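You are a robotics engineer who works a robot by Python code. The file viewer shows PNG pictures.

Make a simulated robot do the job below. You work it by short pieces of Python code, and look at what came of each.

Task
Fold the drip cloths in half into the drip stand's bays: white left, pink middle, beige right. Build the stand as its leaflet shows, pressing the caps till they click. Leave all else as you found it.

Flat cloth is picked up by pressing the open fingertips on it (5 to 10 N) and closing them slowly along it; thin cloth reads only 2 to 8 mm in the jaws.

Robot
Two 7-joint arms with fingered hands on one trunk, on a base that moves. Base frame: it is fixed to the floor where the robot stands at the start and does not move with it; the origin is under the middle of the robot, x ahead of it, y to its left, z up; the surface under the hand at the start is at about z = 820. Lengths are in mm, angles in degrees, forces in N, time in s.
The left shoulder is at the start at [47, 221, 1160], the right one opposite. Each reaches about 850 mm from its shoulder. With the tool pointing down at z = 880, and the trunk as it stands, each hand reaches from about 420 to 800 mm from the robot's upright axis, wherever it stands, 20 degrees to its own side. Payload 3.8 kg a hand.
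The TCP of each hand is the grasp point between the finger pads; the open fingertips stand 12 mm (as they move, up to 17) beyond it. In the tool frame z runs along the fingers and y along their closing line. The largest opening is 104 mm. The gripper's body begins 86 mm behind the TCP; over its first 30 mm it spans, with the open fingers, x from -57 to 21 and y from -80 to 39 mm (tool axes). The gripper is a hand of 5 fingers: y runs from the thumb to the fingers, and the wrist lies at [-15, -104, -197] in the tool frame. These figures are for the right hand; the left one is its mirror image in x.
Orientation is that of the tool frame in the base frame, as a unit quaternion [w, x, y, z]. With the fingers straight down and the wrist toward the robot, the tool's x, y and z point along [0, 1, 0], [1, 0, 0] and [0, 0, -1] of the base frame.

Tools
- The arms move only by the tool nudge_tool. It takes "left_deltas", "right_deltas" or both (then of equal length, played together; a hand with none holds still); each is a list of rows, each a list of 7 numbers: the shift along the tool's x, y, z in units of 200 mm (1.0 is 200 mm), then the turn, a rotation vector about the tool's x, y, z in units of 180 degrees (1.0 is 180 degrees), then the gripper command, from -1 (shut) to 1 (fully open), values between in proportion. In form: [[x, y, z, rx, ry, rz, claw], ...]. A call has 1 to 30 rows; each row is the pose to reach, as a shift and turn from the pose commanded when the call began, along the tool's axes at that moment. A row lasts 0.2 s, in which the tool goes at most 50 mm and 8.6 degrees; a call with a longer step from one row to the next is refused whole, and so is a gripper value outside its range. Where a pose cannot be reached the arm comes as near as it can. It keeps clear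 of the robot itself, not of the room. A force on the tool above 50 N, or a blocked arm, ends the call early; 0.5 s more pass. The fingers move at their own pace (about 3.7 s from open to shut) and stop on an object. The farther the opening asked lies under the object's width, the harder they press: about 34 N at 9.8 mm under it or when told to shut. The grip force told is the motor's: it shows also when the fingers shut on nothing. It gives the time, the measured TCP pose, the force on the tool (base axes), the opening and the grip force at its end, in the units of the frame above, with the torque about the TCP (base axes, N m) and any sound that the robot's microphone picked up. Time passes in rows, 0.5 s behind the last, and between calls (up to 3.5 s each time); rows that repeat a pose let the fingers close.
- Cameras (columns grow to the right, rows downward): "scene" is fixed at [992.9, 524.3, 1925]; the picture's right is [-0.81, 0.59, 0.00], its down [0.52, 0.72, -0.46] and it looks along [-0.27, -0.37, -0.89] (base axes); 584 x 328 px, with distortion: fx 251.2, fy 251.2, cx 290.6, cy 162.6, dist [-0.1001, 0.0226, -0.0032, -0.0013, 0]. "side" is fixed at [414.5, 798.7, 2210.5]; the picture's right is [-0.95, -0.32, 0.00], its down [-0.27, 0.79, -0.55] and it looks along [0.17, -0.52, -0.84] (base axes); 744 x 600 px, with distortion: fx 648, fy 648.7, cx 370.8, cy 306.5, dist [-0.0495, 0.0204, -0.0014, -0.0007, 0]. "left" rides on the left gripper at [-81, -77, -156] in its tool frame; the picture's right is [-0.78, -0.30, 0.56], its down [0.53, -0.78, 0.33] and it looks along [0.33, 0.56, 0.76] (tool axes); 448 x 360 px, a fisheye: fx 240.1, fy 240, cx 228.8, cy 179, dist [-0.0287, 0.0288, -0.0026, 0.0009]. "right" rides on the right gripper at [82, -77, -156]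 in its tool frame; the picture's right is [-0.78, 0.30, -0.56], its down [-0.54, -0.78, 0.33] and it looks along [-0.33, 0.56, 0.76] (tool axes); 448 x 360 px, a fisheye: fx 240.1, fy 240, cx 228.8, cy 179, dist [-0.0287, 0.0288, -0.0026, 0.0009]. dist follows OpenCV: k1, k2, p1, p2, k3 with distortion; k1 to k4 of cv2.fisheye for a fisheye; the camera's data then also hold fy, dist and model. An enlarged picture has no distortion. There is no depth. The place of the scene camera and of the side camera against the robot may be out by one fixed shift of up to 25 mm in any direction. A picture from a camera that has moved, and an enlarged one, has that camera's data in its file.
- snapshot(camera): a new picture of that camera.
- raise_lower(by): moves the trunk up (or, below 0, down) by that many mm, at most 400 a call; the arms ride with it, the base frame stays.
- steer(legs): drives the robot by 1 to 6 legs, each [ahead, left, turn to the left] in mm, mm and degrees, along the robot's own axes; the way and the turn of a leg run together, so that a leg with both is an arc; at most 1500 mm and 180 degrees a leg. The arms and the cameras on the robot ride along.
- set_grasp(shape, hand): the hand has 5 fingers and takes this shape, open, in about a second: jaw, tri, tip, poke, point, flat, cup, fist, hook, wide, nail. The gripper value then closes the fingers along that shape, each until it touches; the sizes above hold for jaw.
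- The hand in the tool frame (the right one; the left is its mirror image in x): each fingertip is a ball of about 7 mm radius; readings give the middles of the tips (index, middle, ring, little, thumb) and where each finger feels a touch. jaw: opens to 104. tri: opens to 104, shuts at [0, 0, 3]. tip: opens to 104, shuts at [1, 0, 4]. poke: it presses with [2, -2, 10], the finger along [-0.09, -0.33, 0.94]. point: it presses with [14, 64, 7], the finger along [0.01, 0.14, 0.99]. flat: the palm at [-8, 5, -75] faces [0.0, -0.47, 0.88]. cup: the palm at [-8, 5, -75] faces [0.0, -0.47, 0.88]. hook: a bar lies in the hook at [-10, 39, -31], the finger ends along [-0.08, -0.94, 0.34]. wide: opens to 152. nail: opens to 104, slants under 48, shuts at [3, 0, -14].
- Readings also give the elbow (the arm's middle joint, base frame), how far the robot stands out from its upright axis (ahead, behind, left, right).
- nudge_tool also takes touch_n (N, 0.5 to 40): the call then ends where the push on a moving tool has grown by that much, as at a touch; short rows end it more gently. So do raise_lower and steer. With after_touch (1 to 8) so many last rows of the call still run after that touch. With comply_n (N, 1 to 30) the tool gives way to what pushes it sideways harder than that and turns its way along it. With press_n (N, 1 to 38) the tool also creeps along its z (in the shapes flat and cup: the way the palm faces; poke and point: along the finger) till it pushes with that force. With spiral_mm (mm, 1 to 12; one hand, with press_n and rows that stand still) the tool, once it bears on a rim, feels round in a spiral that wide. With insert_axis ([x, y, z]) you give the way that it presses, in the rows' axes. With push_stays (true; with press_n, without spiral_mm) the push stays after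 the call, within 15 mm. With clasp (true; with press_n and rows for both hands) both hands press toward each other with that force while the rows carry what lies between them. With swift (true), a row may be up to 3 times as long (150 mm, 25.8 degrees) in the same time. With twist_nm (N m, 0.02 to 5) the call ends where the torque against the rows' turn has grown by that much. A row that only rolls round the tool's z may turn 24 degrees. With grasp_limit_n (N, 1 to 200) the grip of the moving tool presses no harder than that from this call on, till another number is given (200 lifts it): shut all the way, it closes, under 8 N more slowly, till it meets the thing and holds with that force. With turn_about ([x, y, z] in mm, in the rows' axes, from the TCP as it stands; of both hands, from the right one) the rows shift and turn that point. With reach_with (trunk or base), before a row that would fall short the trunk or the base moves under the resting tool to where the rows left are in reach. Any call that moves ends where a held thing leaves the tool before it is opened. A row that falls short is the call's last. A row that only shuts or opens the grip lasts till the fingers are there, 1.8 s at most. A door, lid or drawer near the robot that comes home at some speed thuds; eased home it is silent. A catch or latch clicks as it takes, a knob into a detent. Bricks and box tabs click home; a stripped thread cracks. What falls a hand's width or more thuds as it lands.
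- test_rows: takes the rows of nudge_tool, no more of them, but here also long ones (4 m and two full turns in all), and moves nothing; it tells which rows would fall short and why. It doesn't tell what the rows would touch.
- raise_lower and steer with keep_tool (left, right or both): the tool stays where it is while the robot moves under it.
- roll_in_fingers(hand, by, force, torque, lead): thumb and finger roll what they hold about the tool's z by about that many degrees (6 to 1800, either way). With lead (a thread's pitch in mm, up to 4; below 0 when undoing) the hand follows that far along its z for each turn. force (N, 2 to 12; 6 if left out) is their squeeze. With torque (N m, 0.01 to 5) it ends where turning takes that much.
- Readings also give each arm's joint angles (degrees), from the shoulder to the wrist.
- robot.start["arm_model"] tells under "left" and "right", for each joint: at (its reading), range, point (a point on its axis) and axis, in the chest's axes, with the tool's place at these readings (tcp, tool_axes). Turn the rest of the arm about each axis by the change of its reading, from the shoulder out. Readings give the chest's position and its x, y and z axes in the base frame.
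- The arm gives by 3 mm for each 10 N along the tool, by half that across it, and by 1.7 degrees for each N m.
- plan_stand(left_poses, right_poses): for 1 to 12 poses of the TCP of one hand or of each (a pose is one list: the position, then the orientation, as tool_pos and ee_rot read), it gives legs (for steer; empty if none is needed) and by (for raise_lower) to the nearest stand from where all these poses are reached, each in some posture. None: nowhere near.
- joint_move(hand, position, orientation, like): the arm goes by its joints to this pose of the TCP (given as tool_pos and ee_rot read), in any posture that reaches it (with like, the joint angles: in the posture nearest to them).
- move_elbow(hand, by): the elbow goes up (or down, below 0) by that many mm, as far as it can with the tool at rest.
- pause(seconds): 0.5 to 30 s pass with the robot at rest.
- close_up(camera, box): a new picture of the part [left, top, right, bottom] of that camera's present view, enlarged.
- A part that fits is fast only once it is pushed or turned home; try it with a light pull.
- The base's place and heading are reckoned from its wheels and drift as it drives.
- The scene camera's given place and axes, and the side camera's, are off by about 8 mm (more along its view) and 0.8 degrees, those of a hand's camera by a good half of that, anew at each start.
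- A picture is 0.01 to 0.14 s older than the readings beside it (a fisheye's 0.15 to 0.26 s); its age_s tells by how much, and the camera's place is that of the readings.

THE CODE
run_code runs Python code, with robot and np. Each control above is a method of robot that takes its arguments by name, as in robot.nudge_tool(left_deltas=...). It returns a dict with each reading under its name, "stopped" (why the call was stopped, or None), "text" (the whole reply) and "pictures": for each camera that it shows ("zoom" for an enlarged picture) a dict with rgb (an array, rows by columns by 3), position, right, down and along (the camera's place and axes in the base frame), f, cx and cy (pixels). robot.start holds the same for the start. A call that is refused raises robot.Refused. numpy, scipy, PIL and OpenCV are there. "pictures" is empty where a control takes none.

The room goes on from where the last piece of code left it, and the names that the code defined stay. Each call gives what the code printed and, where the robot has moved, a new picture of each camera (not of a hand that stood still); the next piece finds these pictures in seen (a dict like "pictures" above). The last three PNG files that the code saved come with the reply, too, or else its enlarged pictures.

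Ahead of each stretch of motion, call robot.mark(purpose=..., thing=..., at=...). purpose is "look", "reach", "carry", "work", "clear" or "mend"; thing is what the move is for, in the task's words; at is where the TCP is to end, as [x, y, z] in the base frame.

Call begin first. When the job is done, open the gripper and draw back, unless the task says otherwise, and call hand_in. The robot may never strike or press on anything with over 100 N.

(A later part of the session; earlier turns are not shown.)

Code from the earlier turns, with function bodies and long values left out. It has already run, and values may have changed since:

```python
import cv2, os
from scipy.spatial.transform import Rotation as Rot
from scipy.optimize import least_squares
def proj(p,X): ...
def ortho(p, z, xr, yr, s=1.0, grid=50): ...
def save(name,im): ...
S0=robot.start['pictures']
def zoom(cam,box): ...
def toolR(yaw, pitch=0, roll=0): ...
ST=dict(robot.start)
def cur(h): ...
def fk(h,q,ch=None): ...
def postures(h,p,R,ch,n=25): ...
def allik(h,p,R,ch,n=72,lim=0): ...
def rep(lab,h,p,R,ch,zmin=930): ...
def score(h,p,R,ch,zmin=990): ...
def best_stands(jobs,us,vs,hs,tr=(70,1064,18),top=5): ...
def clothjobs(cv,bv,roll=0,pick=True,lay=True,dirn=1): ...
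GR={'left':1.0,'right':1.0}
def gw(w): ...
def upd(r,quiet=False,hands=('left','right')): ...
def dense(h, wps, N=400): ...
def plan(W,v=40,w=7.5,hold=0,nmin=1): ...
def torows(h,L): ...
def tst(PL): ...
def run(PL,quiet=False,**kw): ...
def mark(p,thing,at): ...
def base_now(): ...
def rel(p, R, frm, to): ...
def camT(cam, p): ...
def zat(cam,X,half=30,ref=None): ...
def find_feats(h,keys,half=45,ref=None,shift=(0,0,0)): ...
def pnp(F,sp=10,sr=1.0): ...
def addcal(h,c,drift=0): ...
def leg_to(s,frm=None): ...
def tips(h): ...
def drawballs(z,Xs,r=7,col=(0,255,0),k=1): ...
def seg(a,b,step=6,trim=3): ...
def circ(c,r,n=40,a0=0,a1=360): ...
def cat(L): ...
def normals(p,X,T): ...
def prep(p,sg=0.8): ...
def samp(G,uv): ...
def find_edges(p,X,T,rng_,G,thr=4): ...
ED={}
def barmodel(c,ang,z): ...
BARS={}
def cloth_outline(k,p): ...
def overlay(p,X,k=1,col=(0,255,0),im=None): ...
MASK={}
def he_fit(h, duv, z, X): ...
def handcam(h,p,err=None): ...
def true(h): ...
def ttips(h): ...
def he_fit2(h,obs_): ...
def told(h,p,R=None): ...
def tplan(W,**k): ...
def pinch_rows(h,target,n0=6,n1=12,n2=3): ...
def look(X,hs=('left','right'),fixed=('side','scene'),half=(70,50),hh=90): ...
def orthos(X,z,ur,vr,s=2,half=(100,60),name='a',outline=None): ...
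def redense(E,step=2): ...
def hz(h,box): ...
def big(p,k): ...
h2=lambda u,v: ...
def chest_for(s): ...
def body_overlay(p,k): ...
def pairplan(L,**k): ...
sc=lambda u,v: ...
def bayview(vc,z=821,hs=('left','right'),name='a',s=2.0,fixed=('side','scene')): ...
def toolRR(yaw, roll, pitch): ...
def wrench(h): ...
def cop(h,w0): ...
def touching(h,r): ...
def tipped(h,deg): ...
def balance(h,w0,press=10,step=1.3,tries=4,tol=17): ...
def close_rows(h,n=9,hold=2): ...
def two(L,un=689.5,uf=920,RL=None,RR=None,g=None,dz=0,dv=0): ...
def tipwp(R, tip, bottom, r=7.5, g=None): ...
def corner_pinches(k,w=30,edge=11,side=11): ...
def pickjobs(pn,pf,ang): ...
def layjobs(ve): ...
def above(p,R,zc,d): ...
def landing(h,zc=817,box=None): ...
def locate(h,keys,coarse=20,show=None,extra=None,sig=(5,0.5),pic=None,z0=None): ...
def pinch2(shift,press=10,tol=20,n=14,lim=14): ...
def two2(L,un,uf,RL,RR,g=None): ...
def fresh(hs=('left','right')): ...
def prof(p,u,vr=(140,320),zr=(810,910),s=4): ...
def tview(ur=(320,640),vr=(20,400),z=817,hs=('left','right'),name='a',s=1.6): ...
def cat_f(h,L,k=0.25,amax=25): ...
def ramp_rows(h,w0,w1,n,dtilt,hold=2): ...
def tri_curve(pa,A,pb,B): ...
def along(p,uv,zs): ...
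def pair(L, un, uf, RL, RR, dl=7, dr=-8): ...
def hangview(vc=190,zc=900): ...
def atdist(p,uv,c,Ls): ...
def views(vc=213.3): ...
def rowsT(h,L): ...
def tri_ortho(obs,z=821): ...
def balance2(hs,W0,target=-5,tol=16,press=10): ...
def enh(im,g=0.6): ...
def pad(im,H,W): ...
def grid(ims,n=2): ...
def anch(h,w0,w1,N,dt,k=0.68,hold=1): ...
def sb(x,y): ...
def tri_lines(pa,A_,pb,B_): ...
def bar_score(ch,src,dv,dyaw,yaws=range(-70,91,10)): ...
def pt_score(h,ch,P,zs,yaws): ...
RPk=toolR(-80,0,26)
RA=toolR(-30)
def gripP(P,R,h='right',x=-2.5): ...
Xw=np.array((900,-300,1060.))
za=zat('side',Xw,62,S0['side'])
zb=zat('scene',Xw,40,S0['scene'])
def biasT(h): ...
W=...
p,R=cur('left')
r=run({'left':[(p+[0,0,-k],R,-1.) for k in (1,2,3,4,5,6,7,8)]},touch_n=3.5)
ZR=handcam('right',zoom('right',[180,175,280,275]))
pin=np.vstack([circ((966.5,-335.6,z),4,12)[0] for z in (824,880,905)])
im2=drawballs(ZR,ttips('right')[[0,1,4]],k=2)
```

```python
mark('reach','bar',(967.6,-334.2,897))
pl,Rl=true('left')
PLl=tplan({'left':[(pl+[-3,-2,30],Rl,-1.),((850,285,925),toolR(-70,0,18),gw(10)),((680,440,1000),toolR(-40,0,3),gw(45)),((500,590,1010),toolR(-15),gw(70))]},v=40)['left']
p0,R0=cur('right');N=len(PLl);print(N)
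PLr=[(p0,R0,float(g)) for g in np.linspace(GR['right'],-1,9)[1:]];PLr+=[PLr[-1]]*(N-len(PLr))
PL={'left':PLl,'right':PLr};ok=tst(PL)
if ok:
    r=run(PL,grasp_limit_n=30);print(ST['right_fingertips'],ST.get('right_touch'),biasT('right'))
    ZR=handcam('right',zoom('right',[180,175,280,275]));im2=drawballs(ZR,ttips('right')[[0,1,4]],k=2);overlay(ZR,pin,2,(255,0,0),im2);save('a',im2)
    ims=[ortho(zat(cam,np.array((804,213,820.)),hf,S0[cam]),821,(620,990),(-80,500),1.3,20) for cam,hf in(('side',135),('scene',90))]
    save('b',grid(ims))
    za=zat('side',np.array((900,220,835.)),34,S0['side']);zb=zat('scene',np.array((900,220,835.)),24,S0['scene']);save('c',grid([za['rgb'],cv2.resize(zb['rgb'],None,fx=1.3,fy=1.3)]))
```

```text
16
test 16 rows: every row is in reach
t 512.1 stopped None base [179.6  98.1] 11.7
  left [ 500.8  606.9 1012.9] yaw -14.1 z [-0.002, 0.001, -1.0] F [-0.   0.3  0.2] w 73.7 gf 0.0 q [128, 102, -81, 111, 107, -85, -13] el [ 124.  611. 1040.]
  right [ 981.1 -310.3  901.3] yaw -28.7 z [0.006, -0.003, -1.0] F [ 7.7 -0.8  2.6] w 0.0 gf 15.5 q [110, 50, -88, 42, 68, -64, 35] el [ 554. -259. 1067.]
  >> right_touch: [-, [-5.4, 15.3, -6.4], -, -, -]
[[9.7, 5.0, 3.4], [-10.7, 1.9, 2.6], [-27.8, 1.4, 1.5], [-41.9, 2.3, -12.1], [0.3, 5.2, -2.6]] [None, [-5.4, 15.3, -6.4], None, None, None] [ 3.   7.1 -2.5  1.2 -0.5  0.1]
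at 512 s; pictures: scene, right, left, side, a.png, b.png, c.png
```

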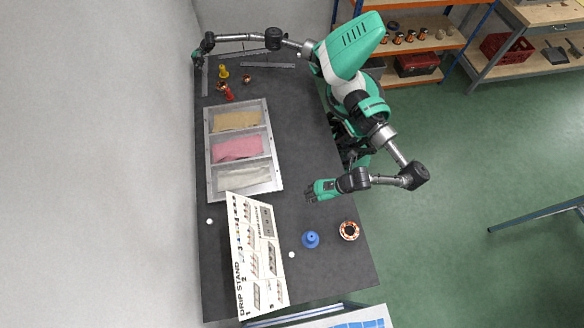

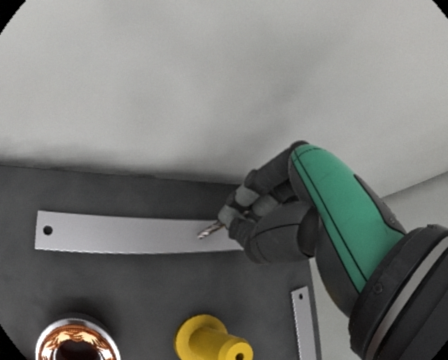

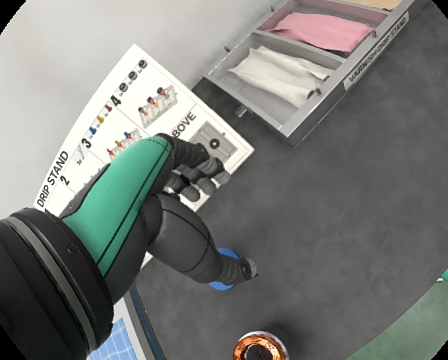

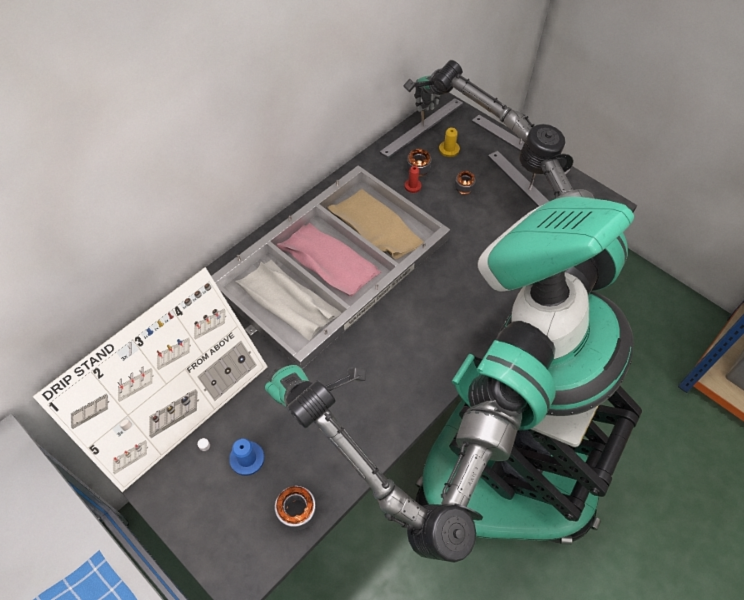

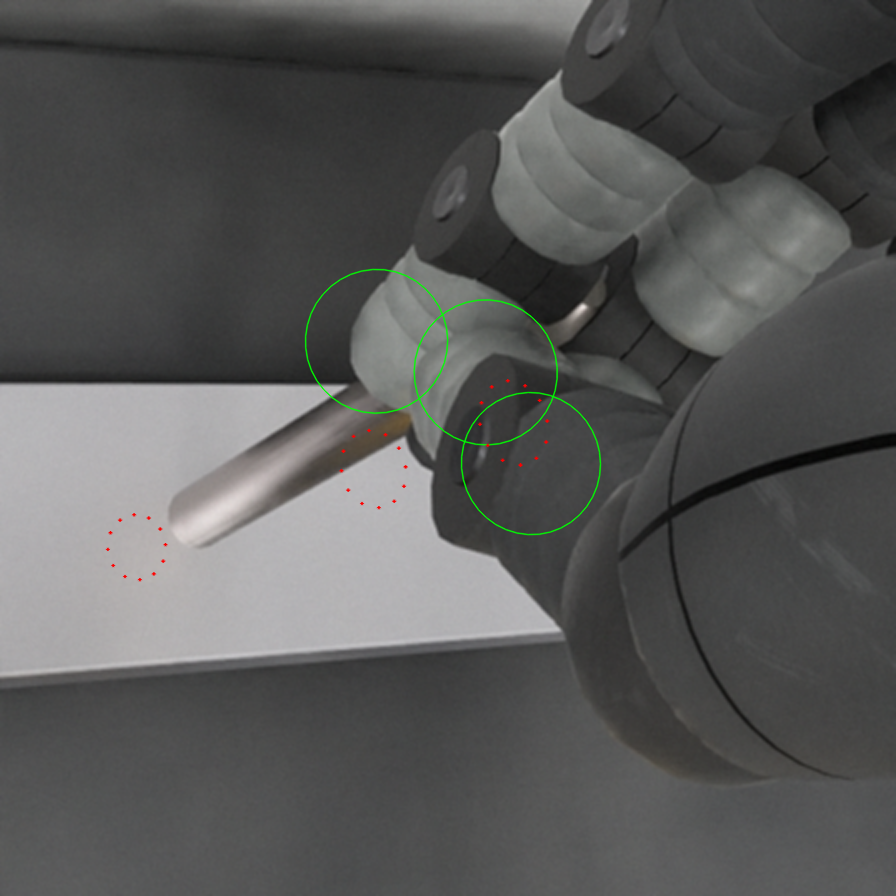

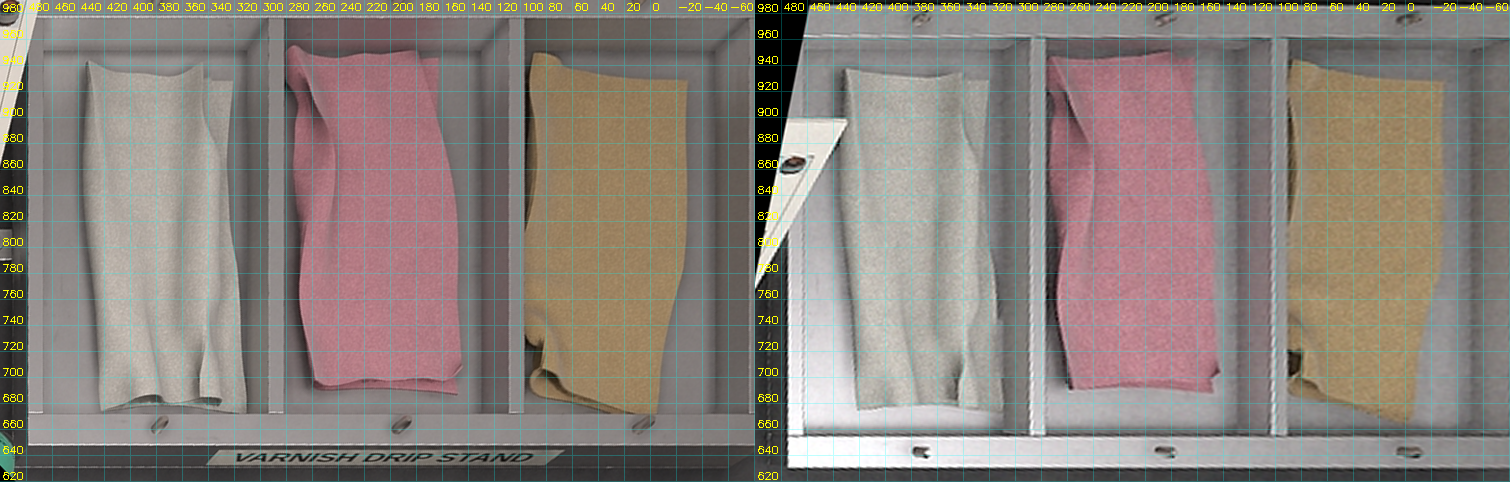

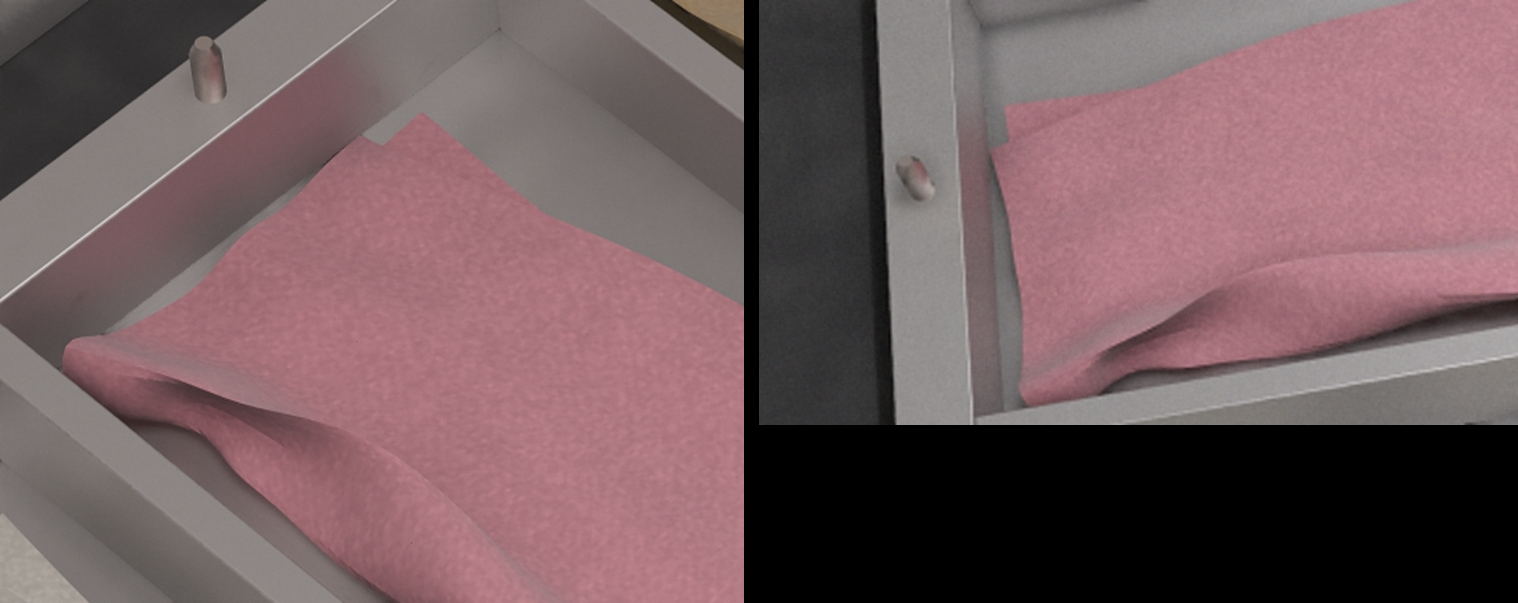

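```python
mark('mend','bar',(960,-330,900))
p0,R0=cur('right');y=R0[:,1]
rows=[(p0-y*12*k/8,R0,gw(34*k/8)) for k in range(1,9)];rows+=[rows[-1]]*2
r=run({'right':rows});print(ST['right_fingertips'],ST.get('right_touch'),biasT('right'))
ZR=handcam('right',zoom('right',[180,175,280,275]));im2=drawballs(ZR,ttips('right')[[0,1,4]],k=2);overlay(ZR,pin,2,(255,0,0),im2);save('a',im2)
```

```text
t 514.6 stopped None base [179.6  98.1] 11.7
  right [ 969.9 -305.3  901.5] yaw -28.8 z [0.006, -0.003, -1.0] F [ 7.6 -2.4  3.5] w 35.9 gf 0.0 q [110, 54, -89, 49, 66, -66, 39] el [ 542. -276. 1066.]
  >> right_touch: [[1.3, 32.8, -7.3], [-6.9, 33.8, -0.9], -, -, -]
[[6.1, 24.5, 3.3], [-11.5, 26.2, 4.1], [-27.8, 23.6, 0.8], [-42.5, 27.2, -12.1], [-0.9, -24.7, 3.8]] [[1.3, 32.8, -7.3], [-6.9, 33.8, -0.9], None, None, None] [ 1.6  7.9 -3.5  1.2 -0.5  0.2]
at 515 s; pictures: scene, right, side, a.png
```

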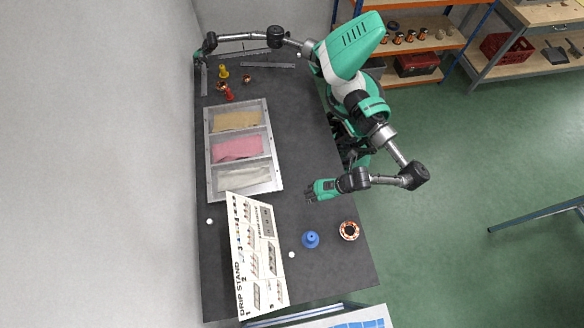

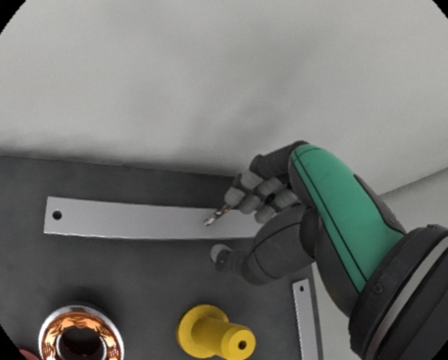

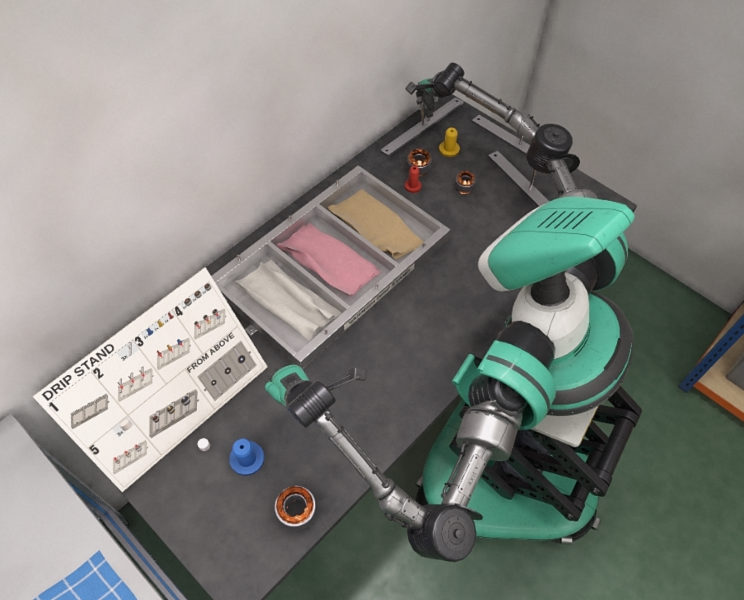

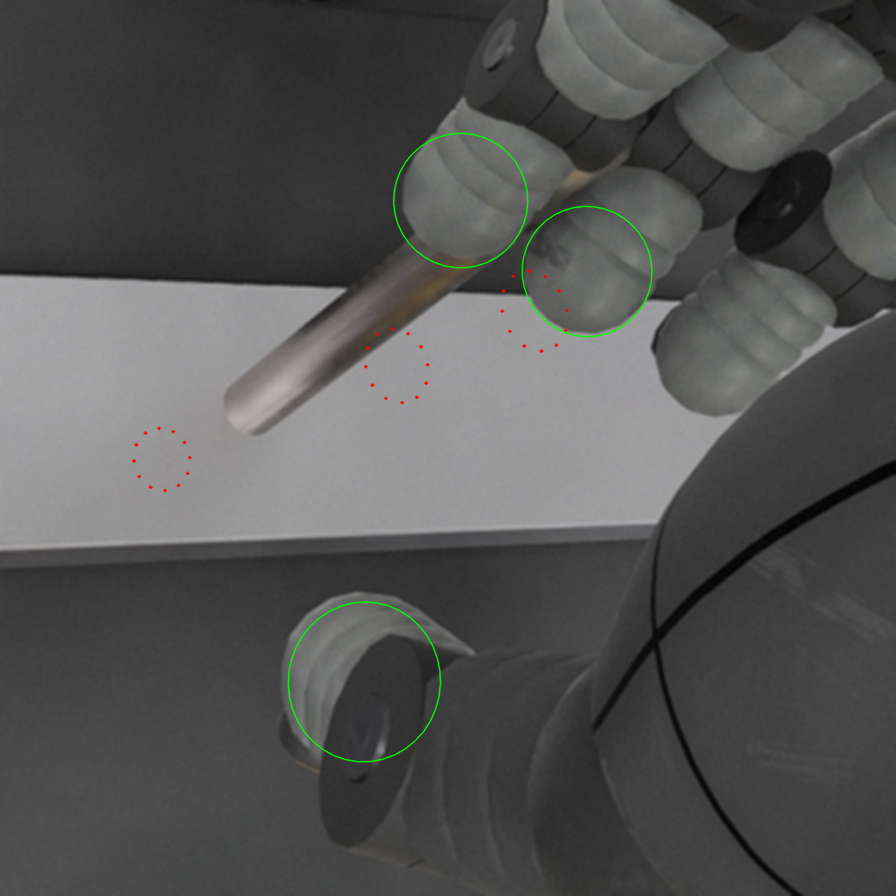

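```python
pr,Rr=true('right');y=Rr[:,1]
r=run(tplan({'right':[(pr-y*10+[0,0,2],RA,None),(pr-y*19+[0,0,10],RA,None),(pr-y*22+[0,0,42],RA,None)]},v=5,hold=1));print(ST['right_fingertips'],ST.get('right_touch'),biasT('right'))
r=robot.set_grasp(shape='tip',hand='right');upd(r);GR['right']=1.0;print(ST['right_fingertips'])
fresh(['right']);save('a',big(seen['right'],2))
za=zat('side',np.array((966,-335,840.)),60,S0['side']);zb=zat('scene',np.array((966,-335,840.)),36,S0['scene'])
save('b',grid([ortho(z,823.3,(900,1040),(-540,-140),2,20) for z in (za,zb,handcam('right',seen['right']))],1))
```

```text
t 517.4 stopped None base [179.6  98.1] 11.7
  right [ 951.4 -293.4  943.1] yaw -28.8 z [-0.003, -0.003, -1.0] F [ 7.9 -1.1  2.5] w 34.4 gf 0.1 q [114, 57, -87, 56, 64, -73, 41] el [ 531. -287. 1078.]
[[5.4, 24.1, 4.4], [-11.1, 24.2, 4.5], [-27.8, 23.6, 0.8], [-42.5, 27.2, -12.1], [-0.9, -24.7, 3.8]] [[1.3, 32.8, -7.3], [-6.9, 33.8, -0.9], None, None, None] [ 2.9  7.4 -2.5  1.1 -0.4  0.1]
t 518.3 stopped None base [179.6  98.1] 11.7
  left [ 500.9  606.8 1012.9] yaw -14.3 z [-0.004, 0.001, -1.0] F [0.2 0.2 0.3] w 73.7 gf 0.1 q [128, 102, -81, 111, 107, -85, -13] el [ 124.  611. 1040.]
  right [ 951.4 -293.2  942.9] yaw -28.6 z [-0.003, -0.003, -1.0] F [ 7.5 -1.   2.5] w 93.5 gf 0.1 q [114, 57, -87, 56, 64, -73, 41] el [ 531. -287. 1078.]
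[[-0.1, 58.3, 1.9], [-8.2, -3.9, -42.4], [-24.5, -7.6, -51.9], [-36.2, -9.1, -56.2], [-0.2, -59.1, 2.3]]
at 520 s; pictures: scene, right, side, a.png, b.png
```

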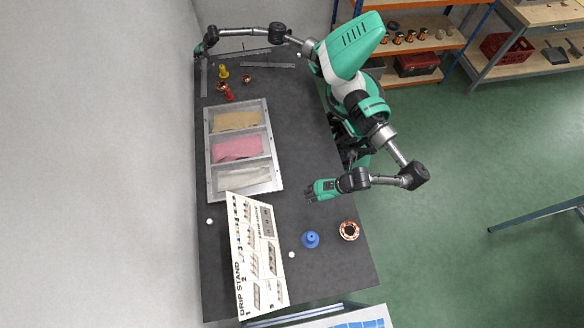

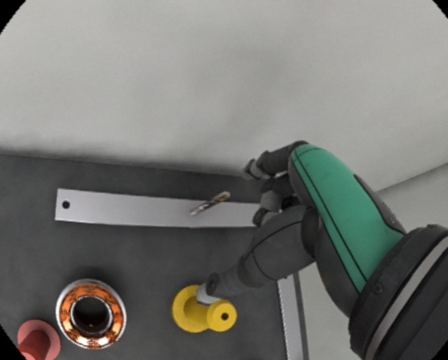

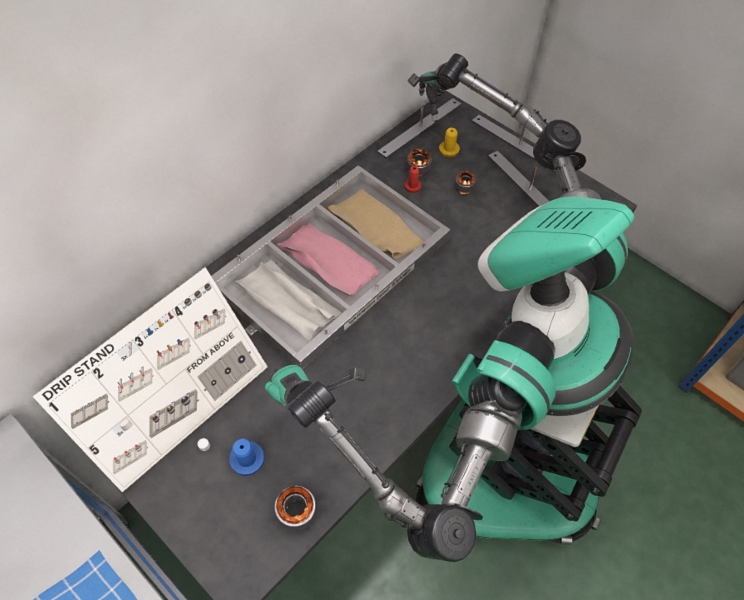

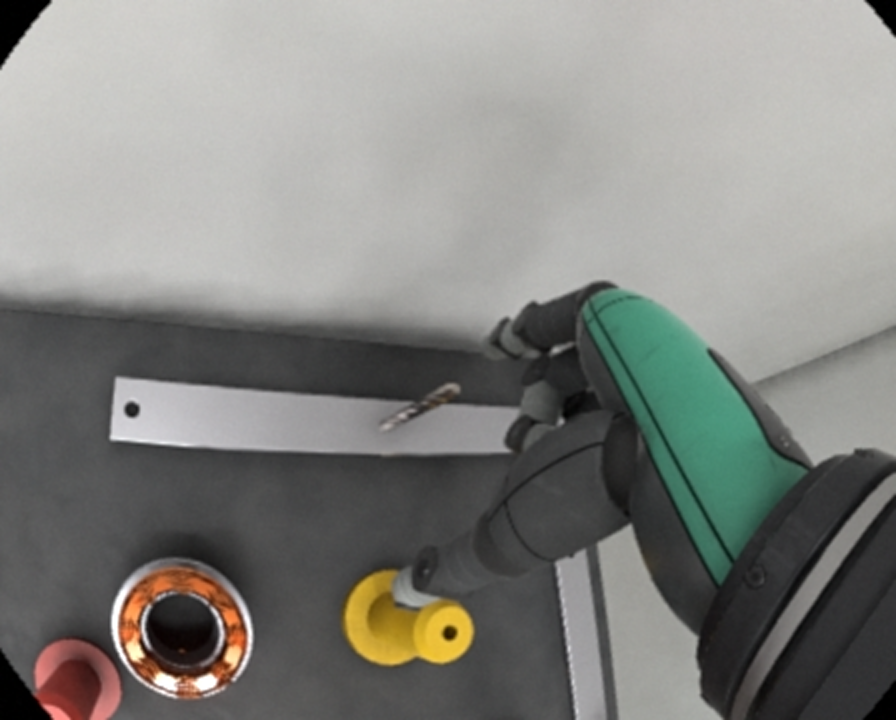

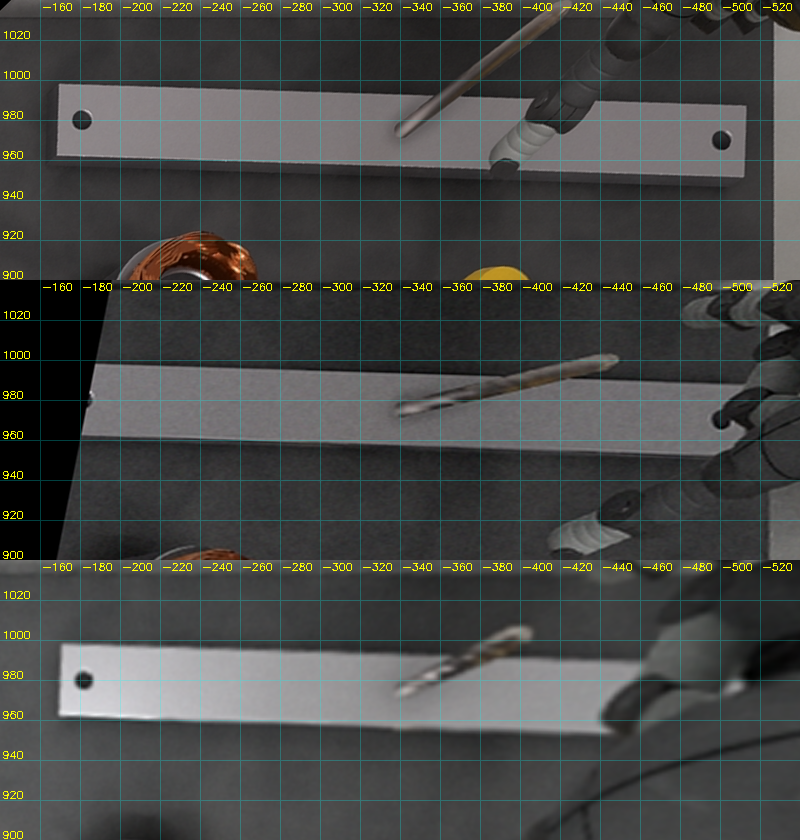

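```python
def fitbar(pics,c,ang,z=823.1,freez=False,masks=None,rngs=(8,5,3,2)):
    x=np.array([c[0],c[1],ang,z],float)
    for rg in rngs:
        X,T=barmodel(x[:2],x[2],x[3]);O=[]
        for i,p in enumerate(pics):
            f,nn,ok,b=find_edges(p,X,T,rg,prep(p,1.0),3.5)
            if masks and masks[i] is not None: ok&=masks[i](X,proj(p,X))
            O.append((p,f,nn,ok))
        def ff(y):
            X,T=barmodel(y[:2],y[2],y[3] if freez else z);return np.concatenate([((proj(p,X[ok])-f[ok])*nn[ok]).sum(1) for p,f,nn,ok in O]+[[(y[3]-z)*0.01]])
        x=least_squares(ff,x,loss='cauchy',f_scale=0.7).x
    print('bar',x.round(2).tolist(),'n',len(ff(x)),'med',np.median(np.abs(ff(x))).round(2));return x
xa=fitbar([za,zb],(975,-341),88.2);BARS['A']=(np.array([xa[0],xa[1],823.1]),xa[2]);ED['A']=barmodel(xa[:2],xa[2],823.1)
locate('right',['A','B','table'],3)
PA=xa[:2]
def tipP(P,R,h='right'): return np.array(P,float)-R[:,0]*(0.5 if h=='right' else -0.5)
mark('reach','bar',(*PA,897))
W={'right':[(tipP((PA[0]-14,PA[1]+8,942),RA),RA,gw(45)),(tipP((*PA,928),RA),RA,gw(26)),(tipP((*PA,897),RA),RA,gw(26))]}
PL=tplan(W,v=6,hold=1);print(len(PL['right']))
if tst(PL):
    r=run(PL);print(ST['right_fingertips'],biasT('right'))
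    locate('right',['A','B','table'],3)
    def pinview(h,P,z0=824,z1=905,name='a'):
        Z=handcam(h,zoom(h,[180,175,280,275] if h=='right' else [177,175,277,275]));im=drawballs(Z,ttips(h)[[0,4]],k=2)
        overlay(Z,np.vstack([circ((P[0],P[1],z),4,12)[0] for z in (z0,z1-12,z1)]),2,(255,0,0),im);save(name,im);return Z
    pinview('right',PA)
    p,R=true('right');print('pin in tool',R.T@(np.r_[PA,893]-p))
```

```text
Traceback (most recent call last):
  File "code182", line 14, in <module>
    xa=fitbar([za,zb],(975,-341),88.2);BARS['A']=(np.array([xa[0],xa[1],823.1]),xa[2]);ED['A']=barmodel(xa[:2],xa[2],823.1)
  File "code182", line 12, in fitbar
    x=least_squares(ff,x,loss='cauchy',f_scale=0.7).x
      ~~~~~~~~~~~~~^^^^^^^^^^^^^^^^^^^^^^^^^^^^^^^^
  File "code182", line 11, in ff
    X,T=barmodel(y[:2],y[2],y[3] if freez else z);return np.concatenate([((proj(p,X[ok])-f[ok])*nn[ok]).sum(1) for p,f,nn,ok in O]+[[(y[3]-z)*0.01]])
                                                                                  ~^^^^
IndexError: boolean index did not match indexed array along axis 0; size of axis is 146 but size of corresponding boolean axis is 144
at 520 s; pictures: none, as the robot has not moved
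```

```python
BX,BT=barmodel((0,0),0,0)
def barpts(c,ang,z,tu=0,tv=0):
    R=Rot.from_euler('ZYX',[ang,tu,tv],degrees=True).as_matrix();return BX@R.T+[c[0],c[1],z],BT@R.T
def fitbar(pics,c,ang,z=823.1,free=False,masks=None,rngs=(8,5,3,2),wts=None,quiet=False,t0=(0,0)):
    x=np.array([c[0],c[1],ang,z,t0[0],t0[1]],float);x0=x.copy()
    for rg in rngs:
        X,T=barpts(x[:2],*x[2:]);O=[]
        for i,p in enumerate(pics):
            f,nn,ok,b=find_edges(p,X,T,rg,prep(p,1.0),3.5)
            if masks and masks[i] is not None: ok&=masks[i](X,proj(p,X))
            O.append((p,f,nn,ok,1 if wts is None else wts[i]))
        def ff(y):
            X,T=barpts(y[:2],*y[2:]);return np.concatenate([((proj(p,X[ok])-f[ok])*nn[ok]).sum(1)*w for p,f,nn,ok,w in O])
        wr=np.ones(len(ff(x)))
        for _ in range(4):
            x=least_squares(lambda y:np.r_[ff(y)*wr,(y[3:]-x0[3:])*([0.2,0.3,0.5] if free else 100)],x,method='lm').x;wr=1/np.sqrt(1+(ff(x)/0.7)**2)
    if not quiet: print('bar',x.round(2).tolist(),'n',[int(o[3].sum()) for o in O],'med',np.median(np.abs(ff(x))).round(2))
    return x
xa=fitbar([za,zb],(975,-341),88.2);BARS['A']=(np.array([xa[0],xa[1],823.1]),xa[2]);ED['A']=barpts(xa[:2],xa[2],823.1)
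locate('right',['A','B','table'],3)
PA=xa[:2]
def tipP(P,R,h='right'): return np.array(P,float)-R[:,0]*(0.5 if h=='right' else -0.5)
def pinview(h,P,z0=824,z1=905,name='a'):
    Z=handcam(h,zoom(h,[180,175,280,275] if h=='right' else [177,175,277,275]));im=drawballs(Z,ttips(h)[[0,4]],k=2)
    overlay(Z,np.vstack([circ((P[0],P[1],z),4,12)[0] for z in (z0,z1-12,z1)]),2,(255,0,0),im);save(name,im);return Z
mark('reach','bar',(*PA,897))
W={'right':[(tipP((PA[0]-14,PA[1]+8,942),RA),RA,gw(45)),(tipP((*PA,928),RA),RA,gw(26)),(tipP((*PA,897),RA),RA,gw(26))]}
PL=tplan(W,v=6,hold=1);print(len(PL['right']))
if tst(PL):
    r=run(PL);print(ST['right_fingertips'],biasT('right'))
    locate('right',['A','B','table'],3)
    pinview('right',PA)
    p,R=true('right');print('pin in tool',R.T@(np.r_[PA,893]-p))
```

```text
bar [975.23, -340.77, 88.18, 823.1, 0.0, -0.0] n [141, 118] med 0.34
right err [-12.7 -22.7  -4. ] [0.12, 0.0, -1.21] pts 157 / 158 med px 0.19 true [ 938.7 -316.   938.9]
16
test 16 rows: every row is in reach
t 526.6 stopped None base [179.6  98.1] 11.7
  right [ 987.9 -319.1  901.5] yaw -28.7 z [0.004, -0.002, -1.0] F [ 8.2 -1.1  2.4] w 25.3 gf 0.1 q [108, 47, -84, 34, 66, -64, 30] el [ 563. -244. 1064.]
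[[-0.4, 20.2, 3.6], [-9.2, -4.0, -47.2], [-25.6, -6.9, -54.6], [-36.5, -8.1, -61.5], [0.4, -21.2, 2.7]] [ 3.   7.8 -2.4  1.2 -0.4  0.1]
right err [-13.9 -23.6  -2. ] [0.05, 0.03, -1.22] pts 157 / 158 med px 0.19 true [ 973.9 -342.7  899.5]
pin in tool [2.3 0.1 6.5]
at 527 s; pictures: scene, right, side, a.png
```

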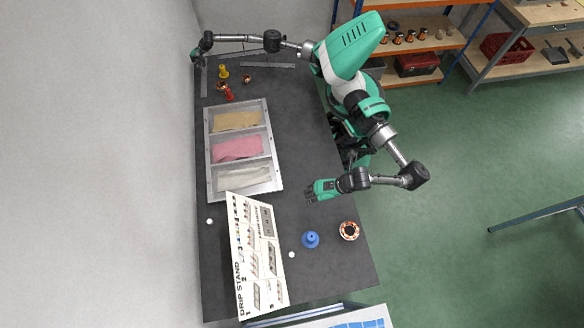

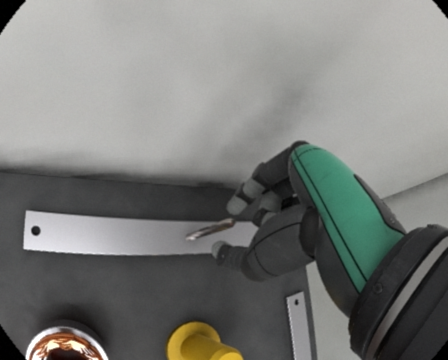

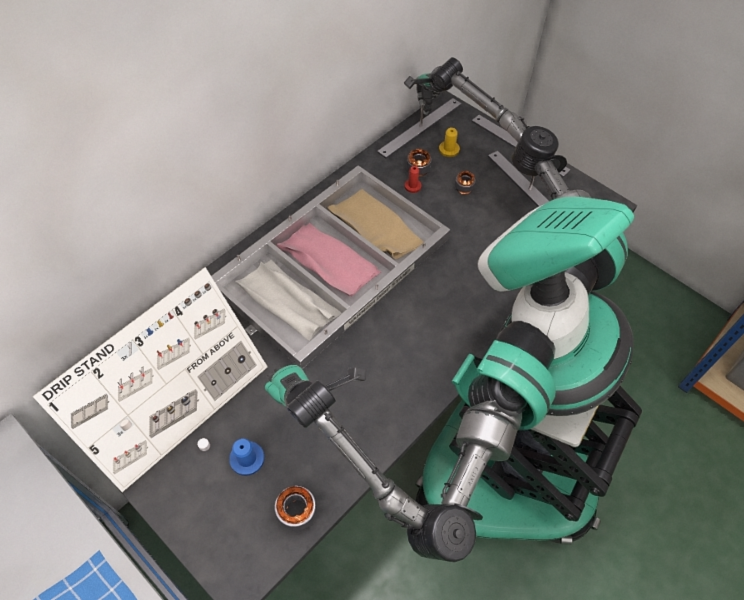

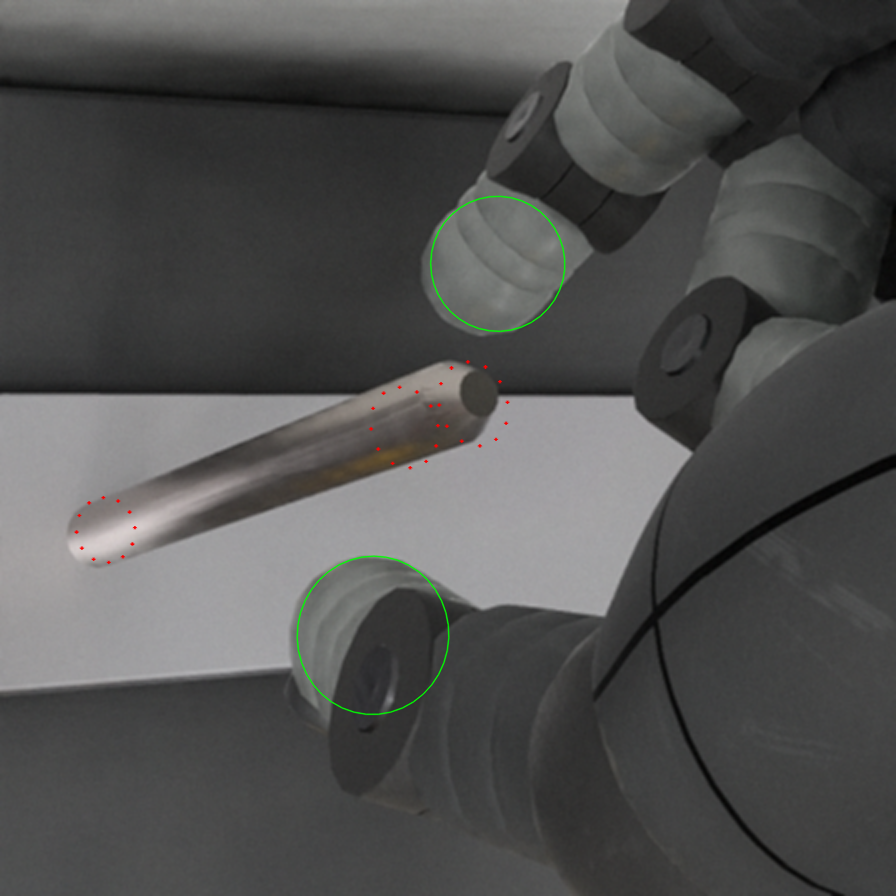

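```python
p0,R0=cur('right');d=R0[:,0]*2.1+[0,0,-4.5]
rows=[(p0+d*min(k/2,1),R0,float(g)) for k,g in enumerate(np.linspace(gw(24),-1,8),1)];rows+=[rows[-1]]*3
r=run({'right':rows},grasp_limit_n=14);print(ST['right_fingertips'],ST.get('right_touch'),biasT('right'))
pinview('right',PA)
```

```text
t 529.5 stopped None base [179.6  98.1] 11.7
  right [ 989.1 -317.3  896.4] yaw -28.7 z [0.004, -0.002, -1.0] F [ 7.7 -0.7  2.2] w 11.6 gf 14.5 q [108, 47, -84, 34, 66, -63, 31] el [ 564. -243. 1062.]
  >> right_touch: [[1.8, 5.2, 2.3], -, -, -, [2.2, -2.5, 1.7]]
[[1.9, 9.0, 2.0], [-7.5, -3.1, -59.2], [-25.6, -5.2, -65.8], [-37.2, -5.4, -70.0], [0.6, -8.7, 1.4]] [[1.8, 5.2, 2.3], None, None, None, [2.2, -2.5, 1.7]] [ 3.1  7.1 -2.2  1.1 -0.5  0.1]
at 530 s; pictures: scene, right, side, a.png
```

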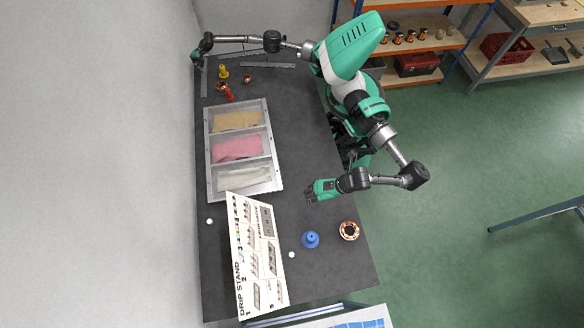

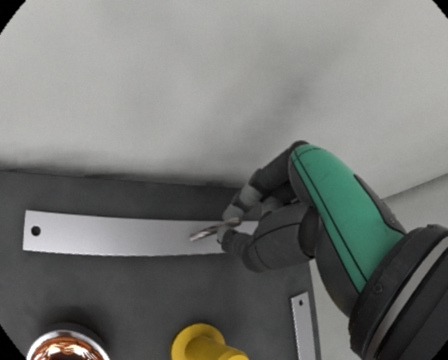

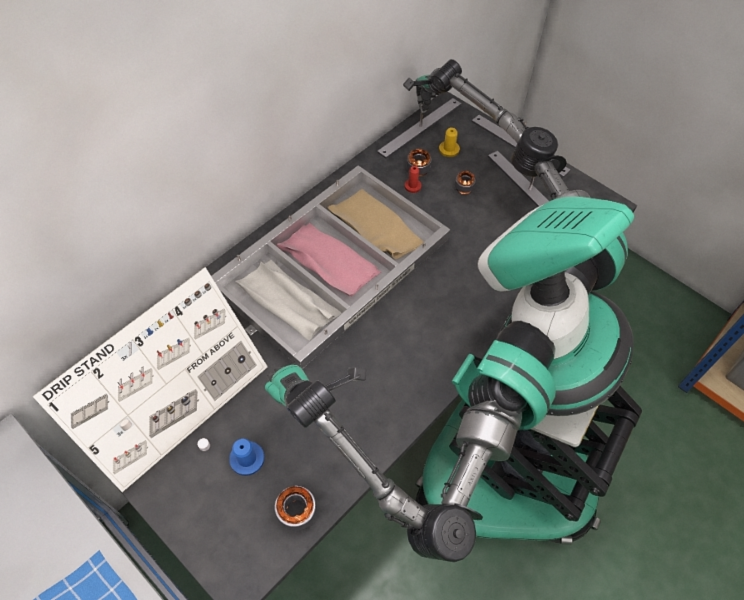

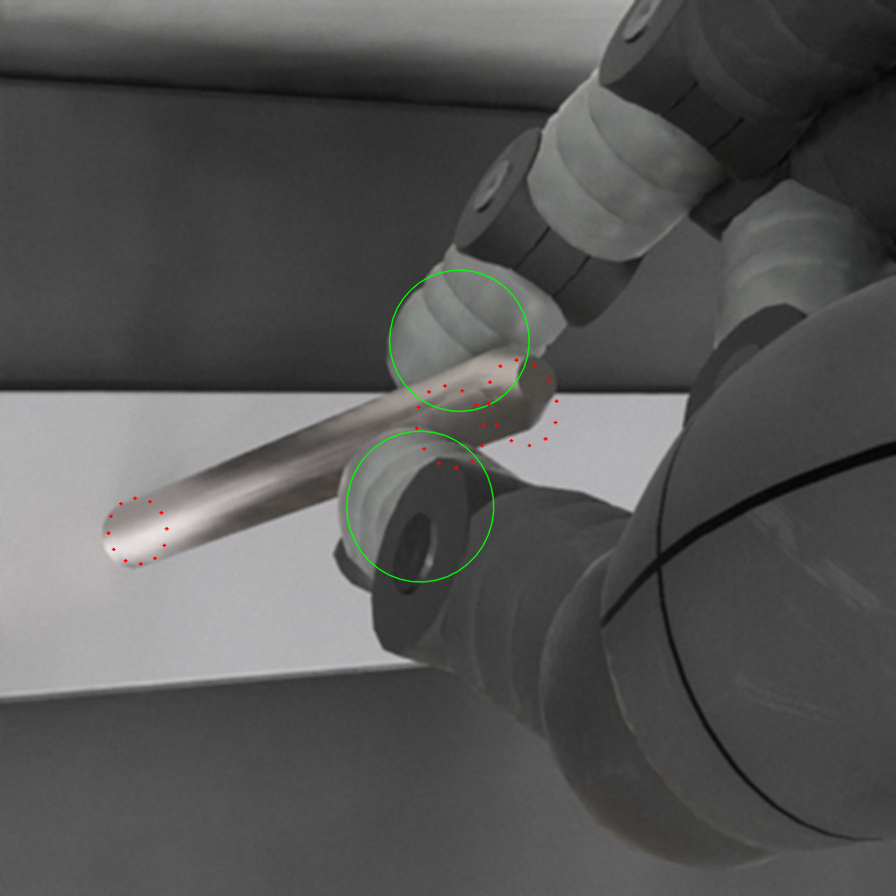

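```python
mark('carry','bar',(804,393.5,960))
w0=wrench('right');pr,Rr=true('right');GRIP={'p':pr.copy(),'R':Rr.copy(),'bar':xa.copy()}
r=run(tplan({'right':[(pr+[0,0,12],Rr,None),(pr+[-4,0,50],Rr,None)]},v=8,hold=2));print(ST['right_fingertips'],ST.get('right_touch'),wrench('right')-w0)
def barpred(h='right'):
    p,R=true(h);D_=R@GRIP['R'].T;b=GRIP['bar'];c=D_@(np.array([b[0],b[1],b[3]])-GRIP['p'])+p
    e_=Rot.from_matrix(D_@Rot.from_euler('ZYX',[b[2],b[4],b[5]],degrees=True).as_matrix()).as_euler('ZYX',degrees=True);return np.array([c[0],c[1],e_[0],c[2],e_[1],e_[2]])
def barlook(h='right',hs=(66,46),name='a',rngs=(14,8,4,2),keep=True):
    b=barpred(h);Xc=np.array([b[0],b[1],b[3]]);za=zat('side',Xc,hs[0],S0['side']);zb=zat('scene',Xc,hs[1],S0['scene']);H=handcam(h,robot.snapshot(camera=h)['pictures'][h])
    mk=lambda X,uv:MASK[h][np.clip(uv[:,1],0,359).astype(int),np.clip(uv[:,0],0,447).astype(int)]>0
    print('pred',b.round(2).tolist());x=fitbar([za,zb],b[:2],b[2],b[3],free=True,rngs=rngs,t0=b[4:])
    X=barpts(x[:2],*x[2:])[0];save(name,grid([overlay(za,X),overlay(zb,X,1.3),overlay(H,X,1.68)],2))
    if keep: p,R=true(h);GRIP.update(p=p,R=R,bar=x)
    return x
x=barlook()
```

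```text
t 532.5 stopped None base [179.6  98.1] 11.7
  right [ 985.1 -316.3  946.4] yaw -28.7 z [0.004, -0.002, -1.0] F [ 7.9 -0.7 -0.5] w 11.6 gf 13.7 q [113, 46, -82, 32, 65, -68, 28] el [ 564. -239. 1083.]
  >> right_touch: [[1.5, 6.0, 1.7], -, -, -, [2.2, -2.8, 1.6]]
[[1.9, 9.0, 2.0], [-7.5, -3.1, -59.2], [-24.2, -4.0, -66.3], [-37.2, -5.4, -70.0], [0.5, -8.0, 2.6]] [[1.5, 6.0, 1.7], None, None, None, [2.2, -2.8, 1.6]] [ 0.1 -0.  -2.7  0.  -0.   0. ]
pred [971.23, -339.77, 88.18, 873.1, 0.0, -0.0]
bar [970.87, -340.1, 88.57, 872.38, -0.22, 1.18] n [143, 126] med 0.08
at 532 s; pictures: scene, right, side, a.png
```

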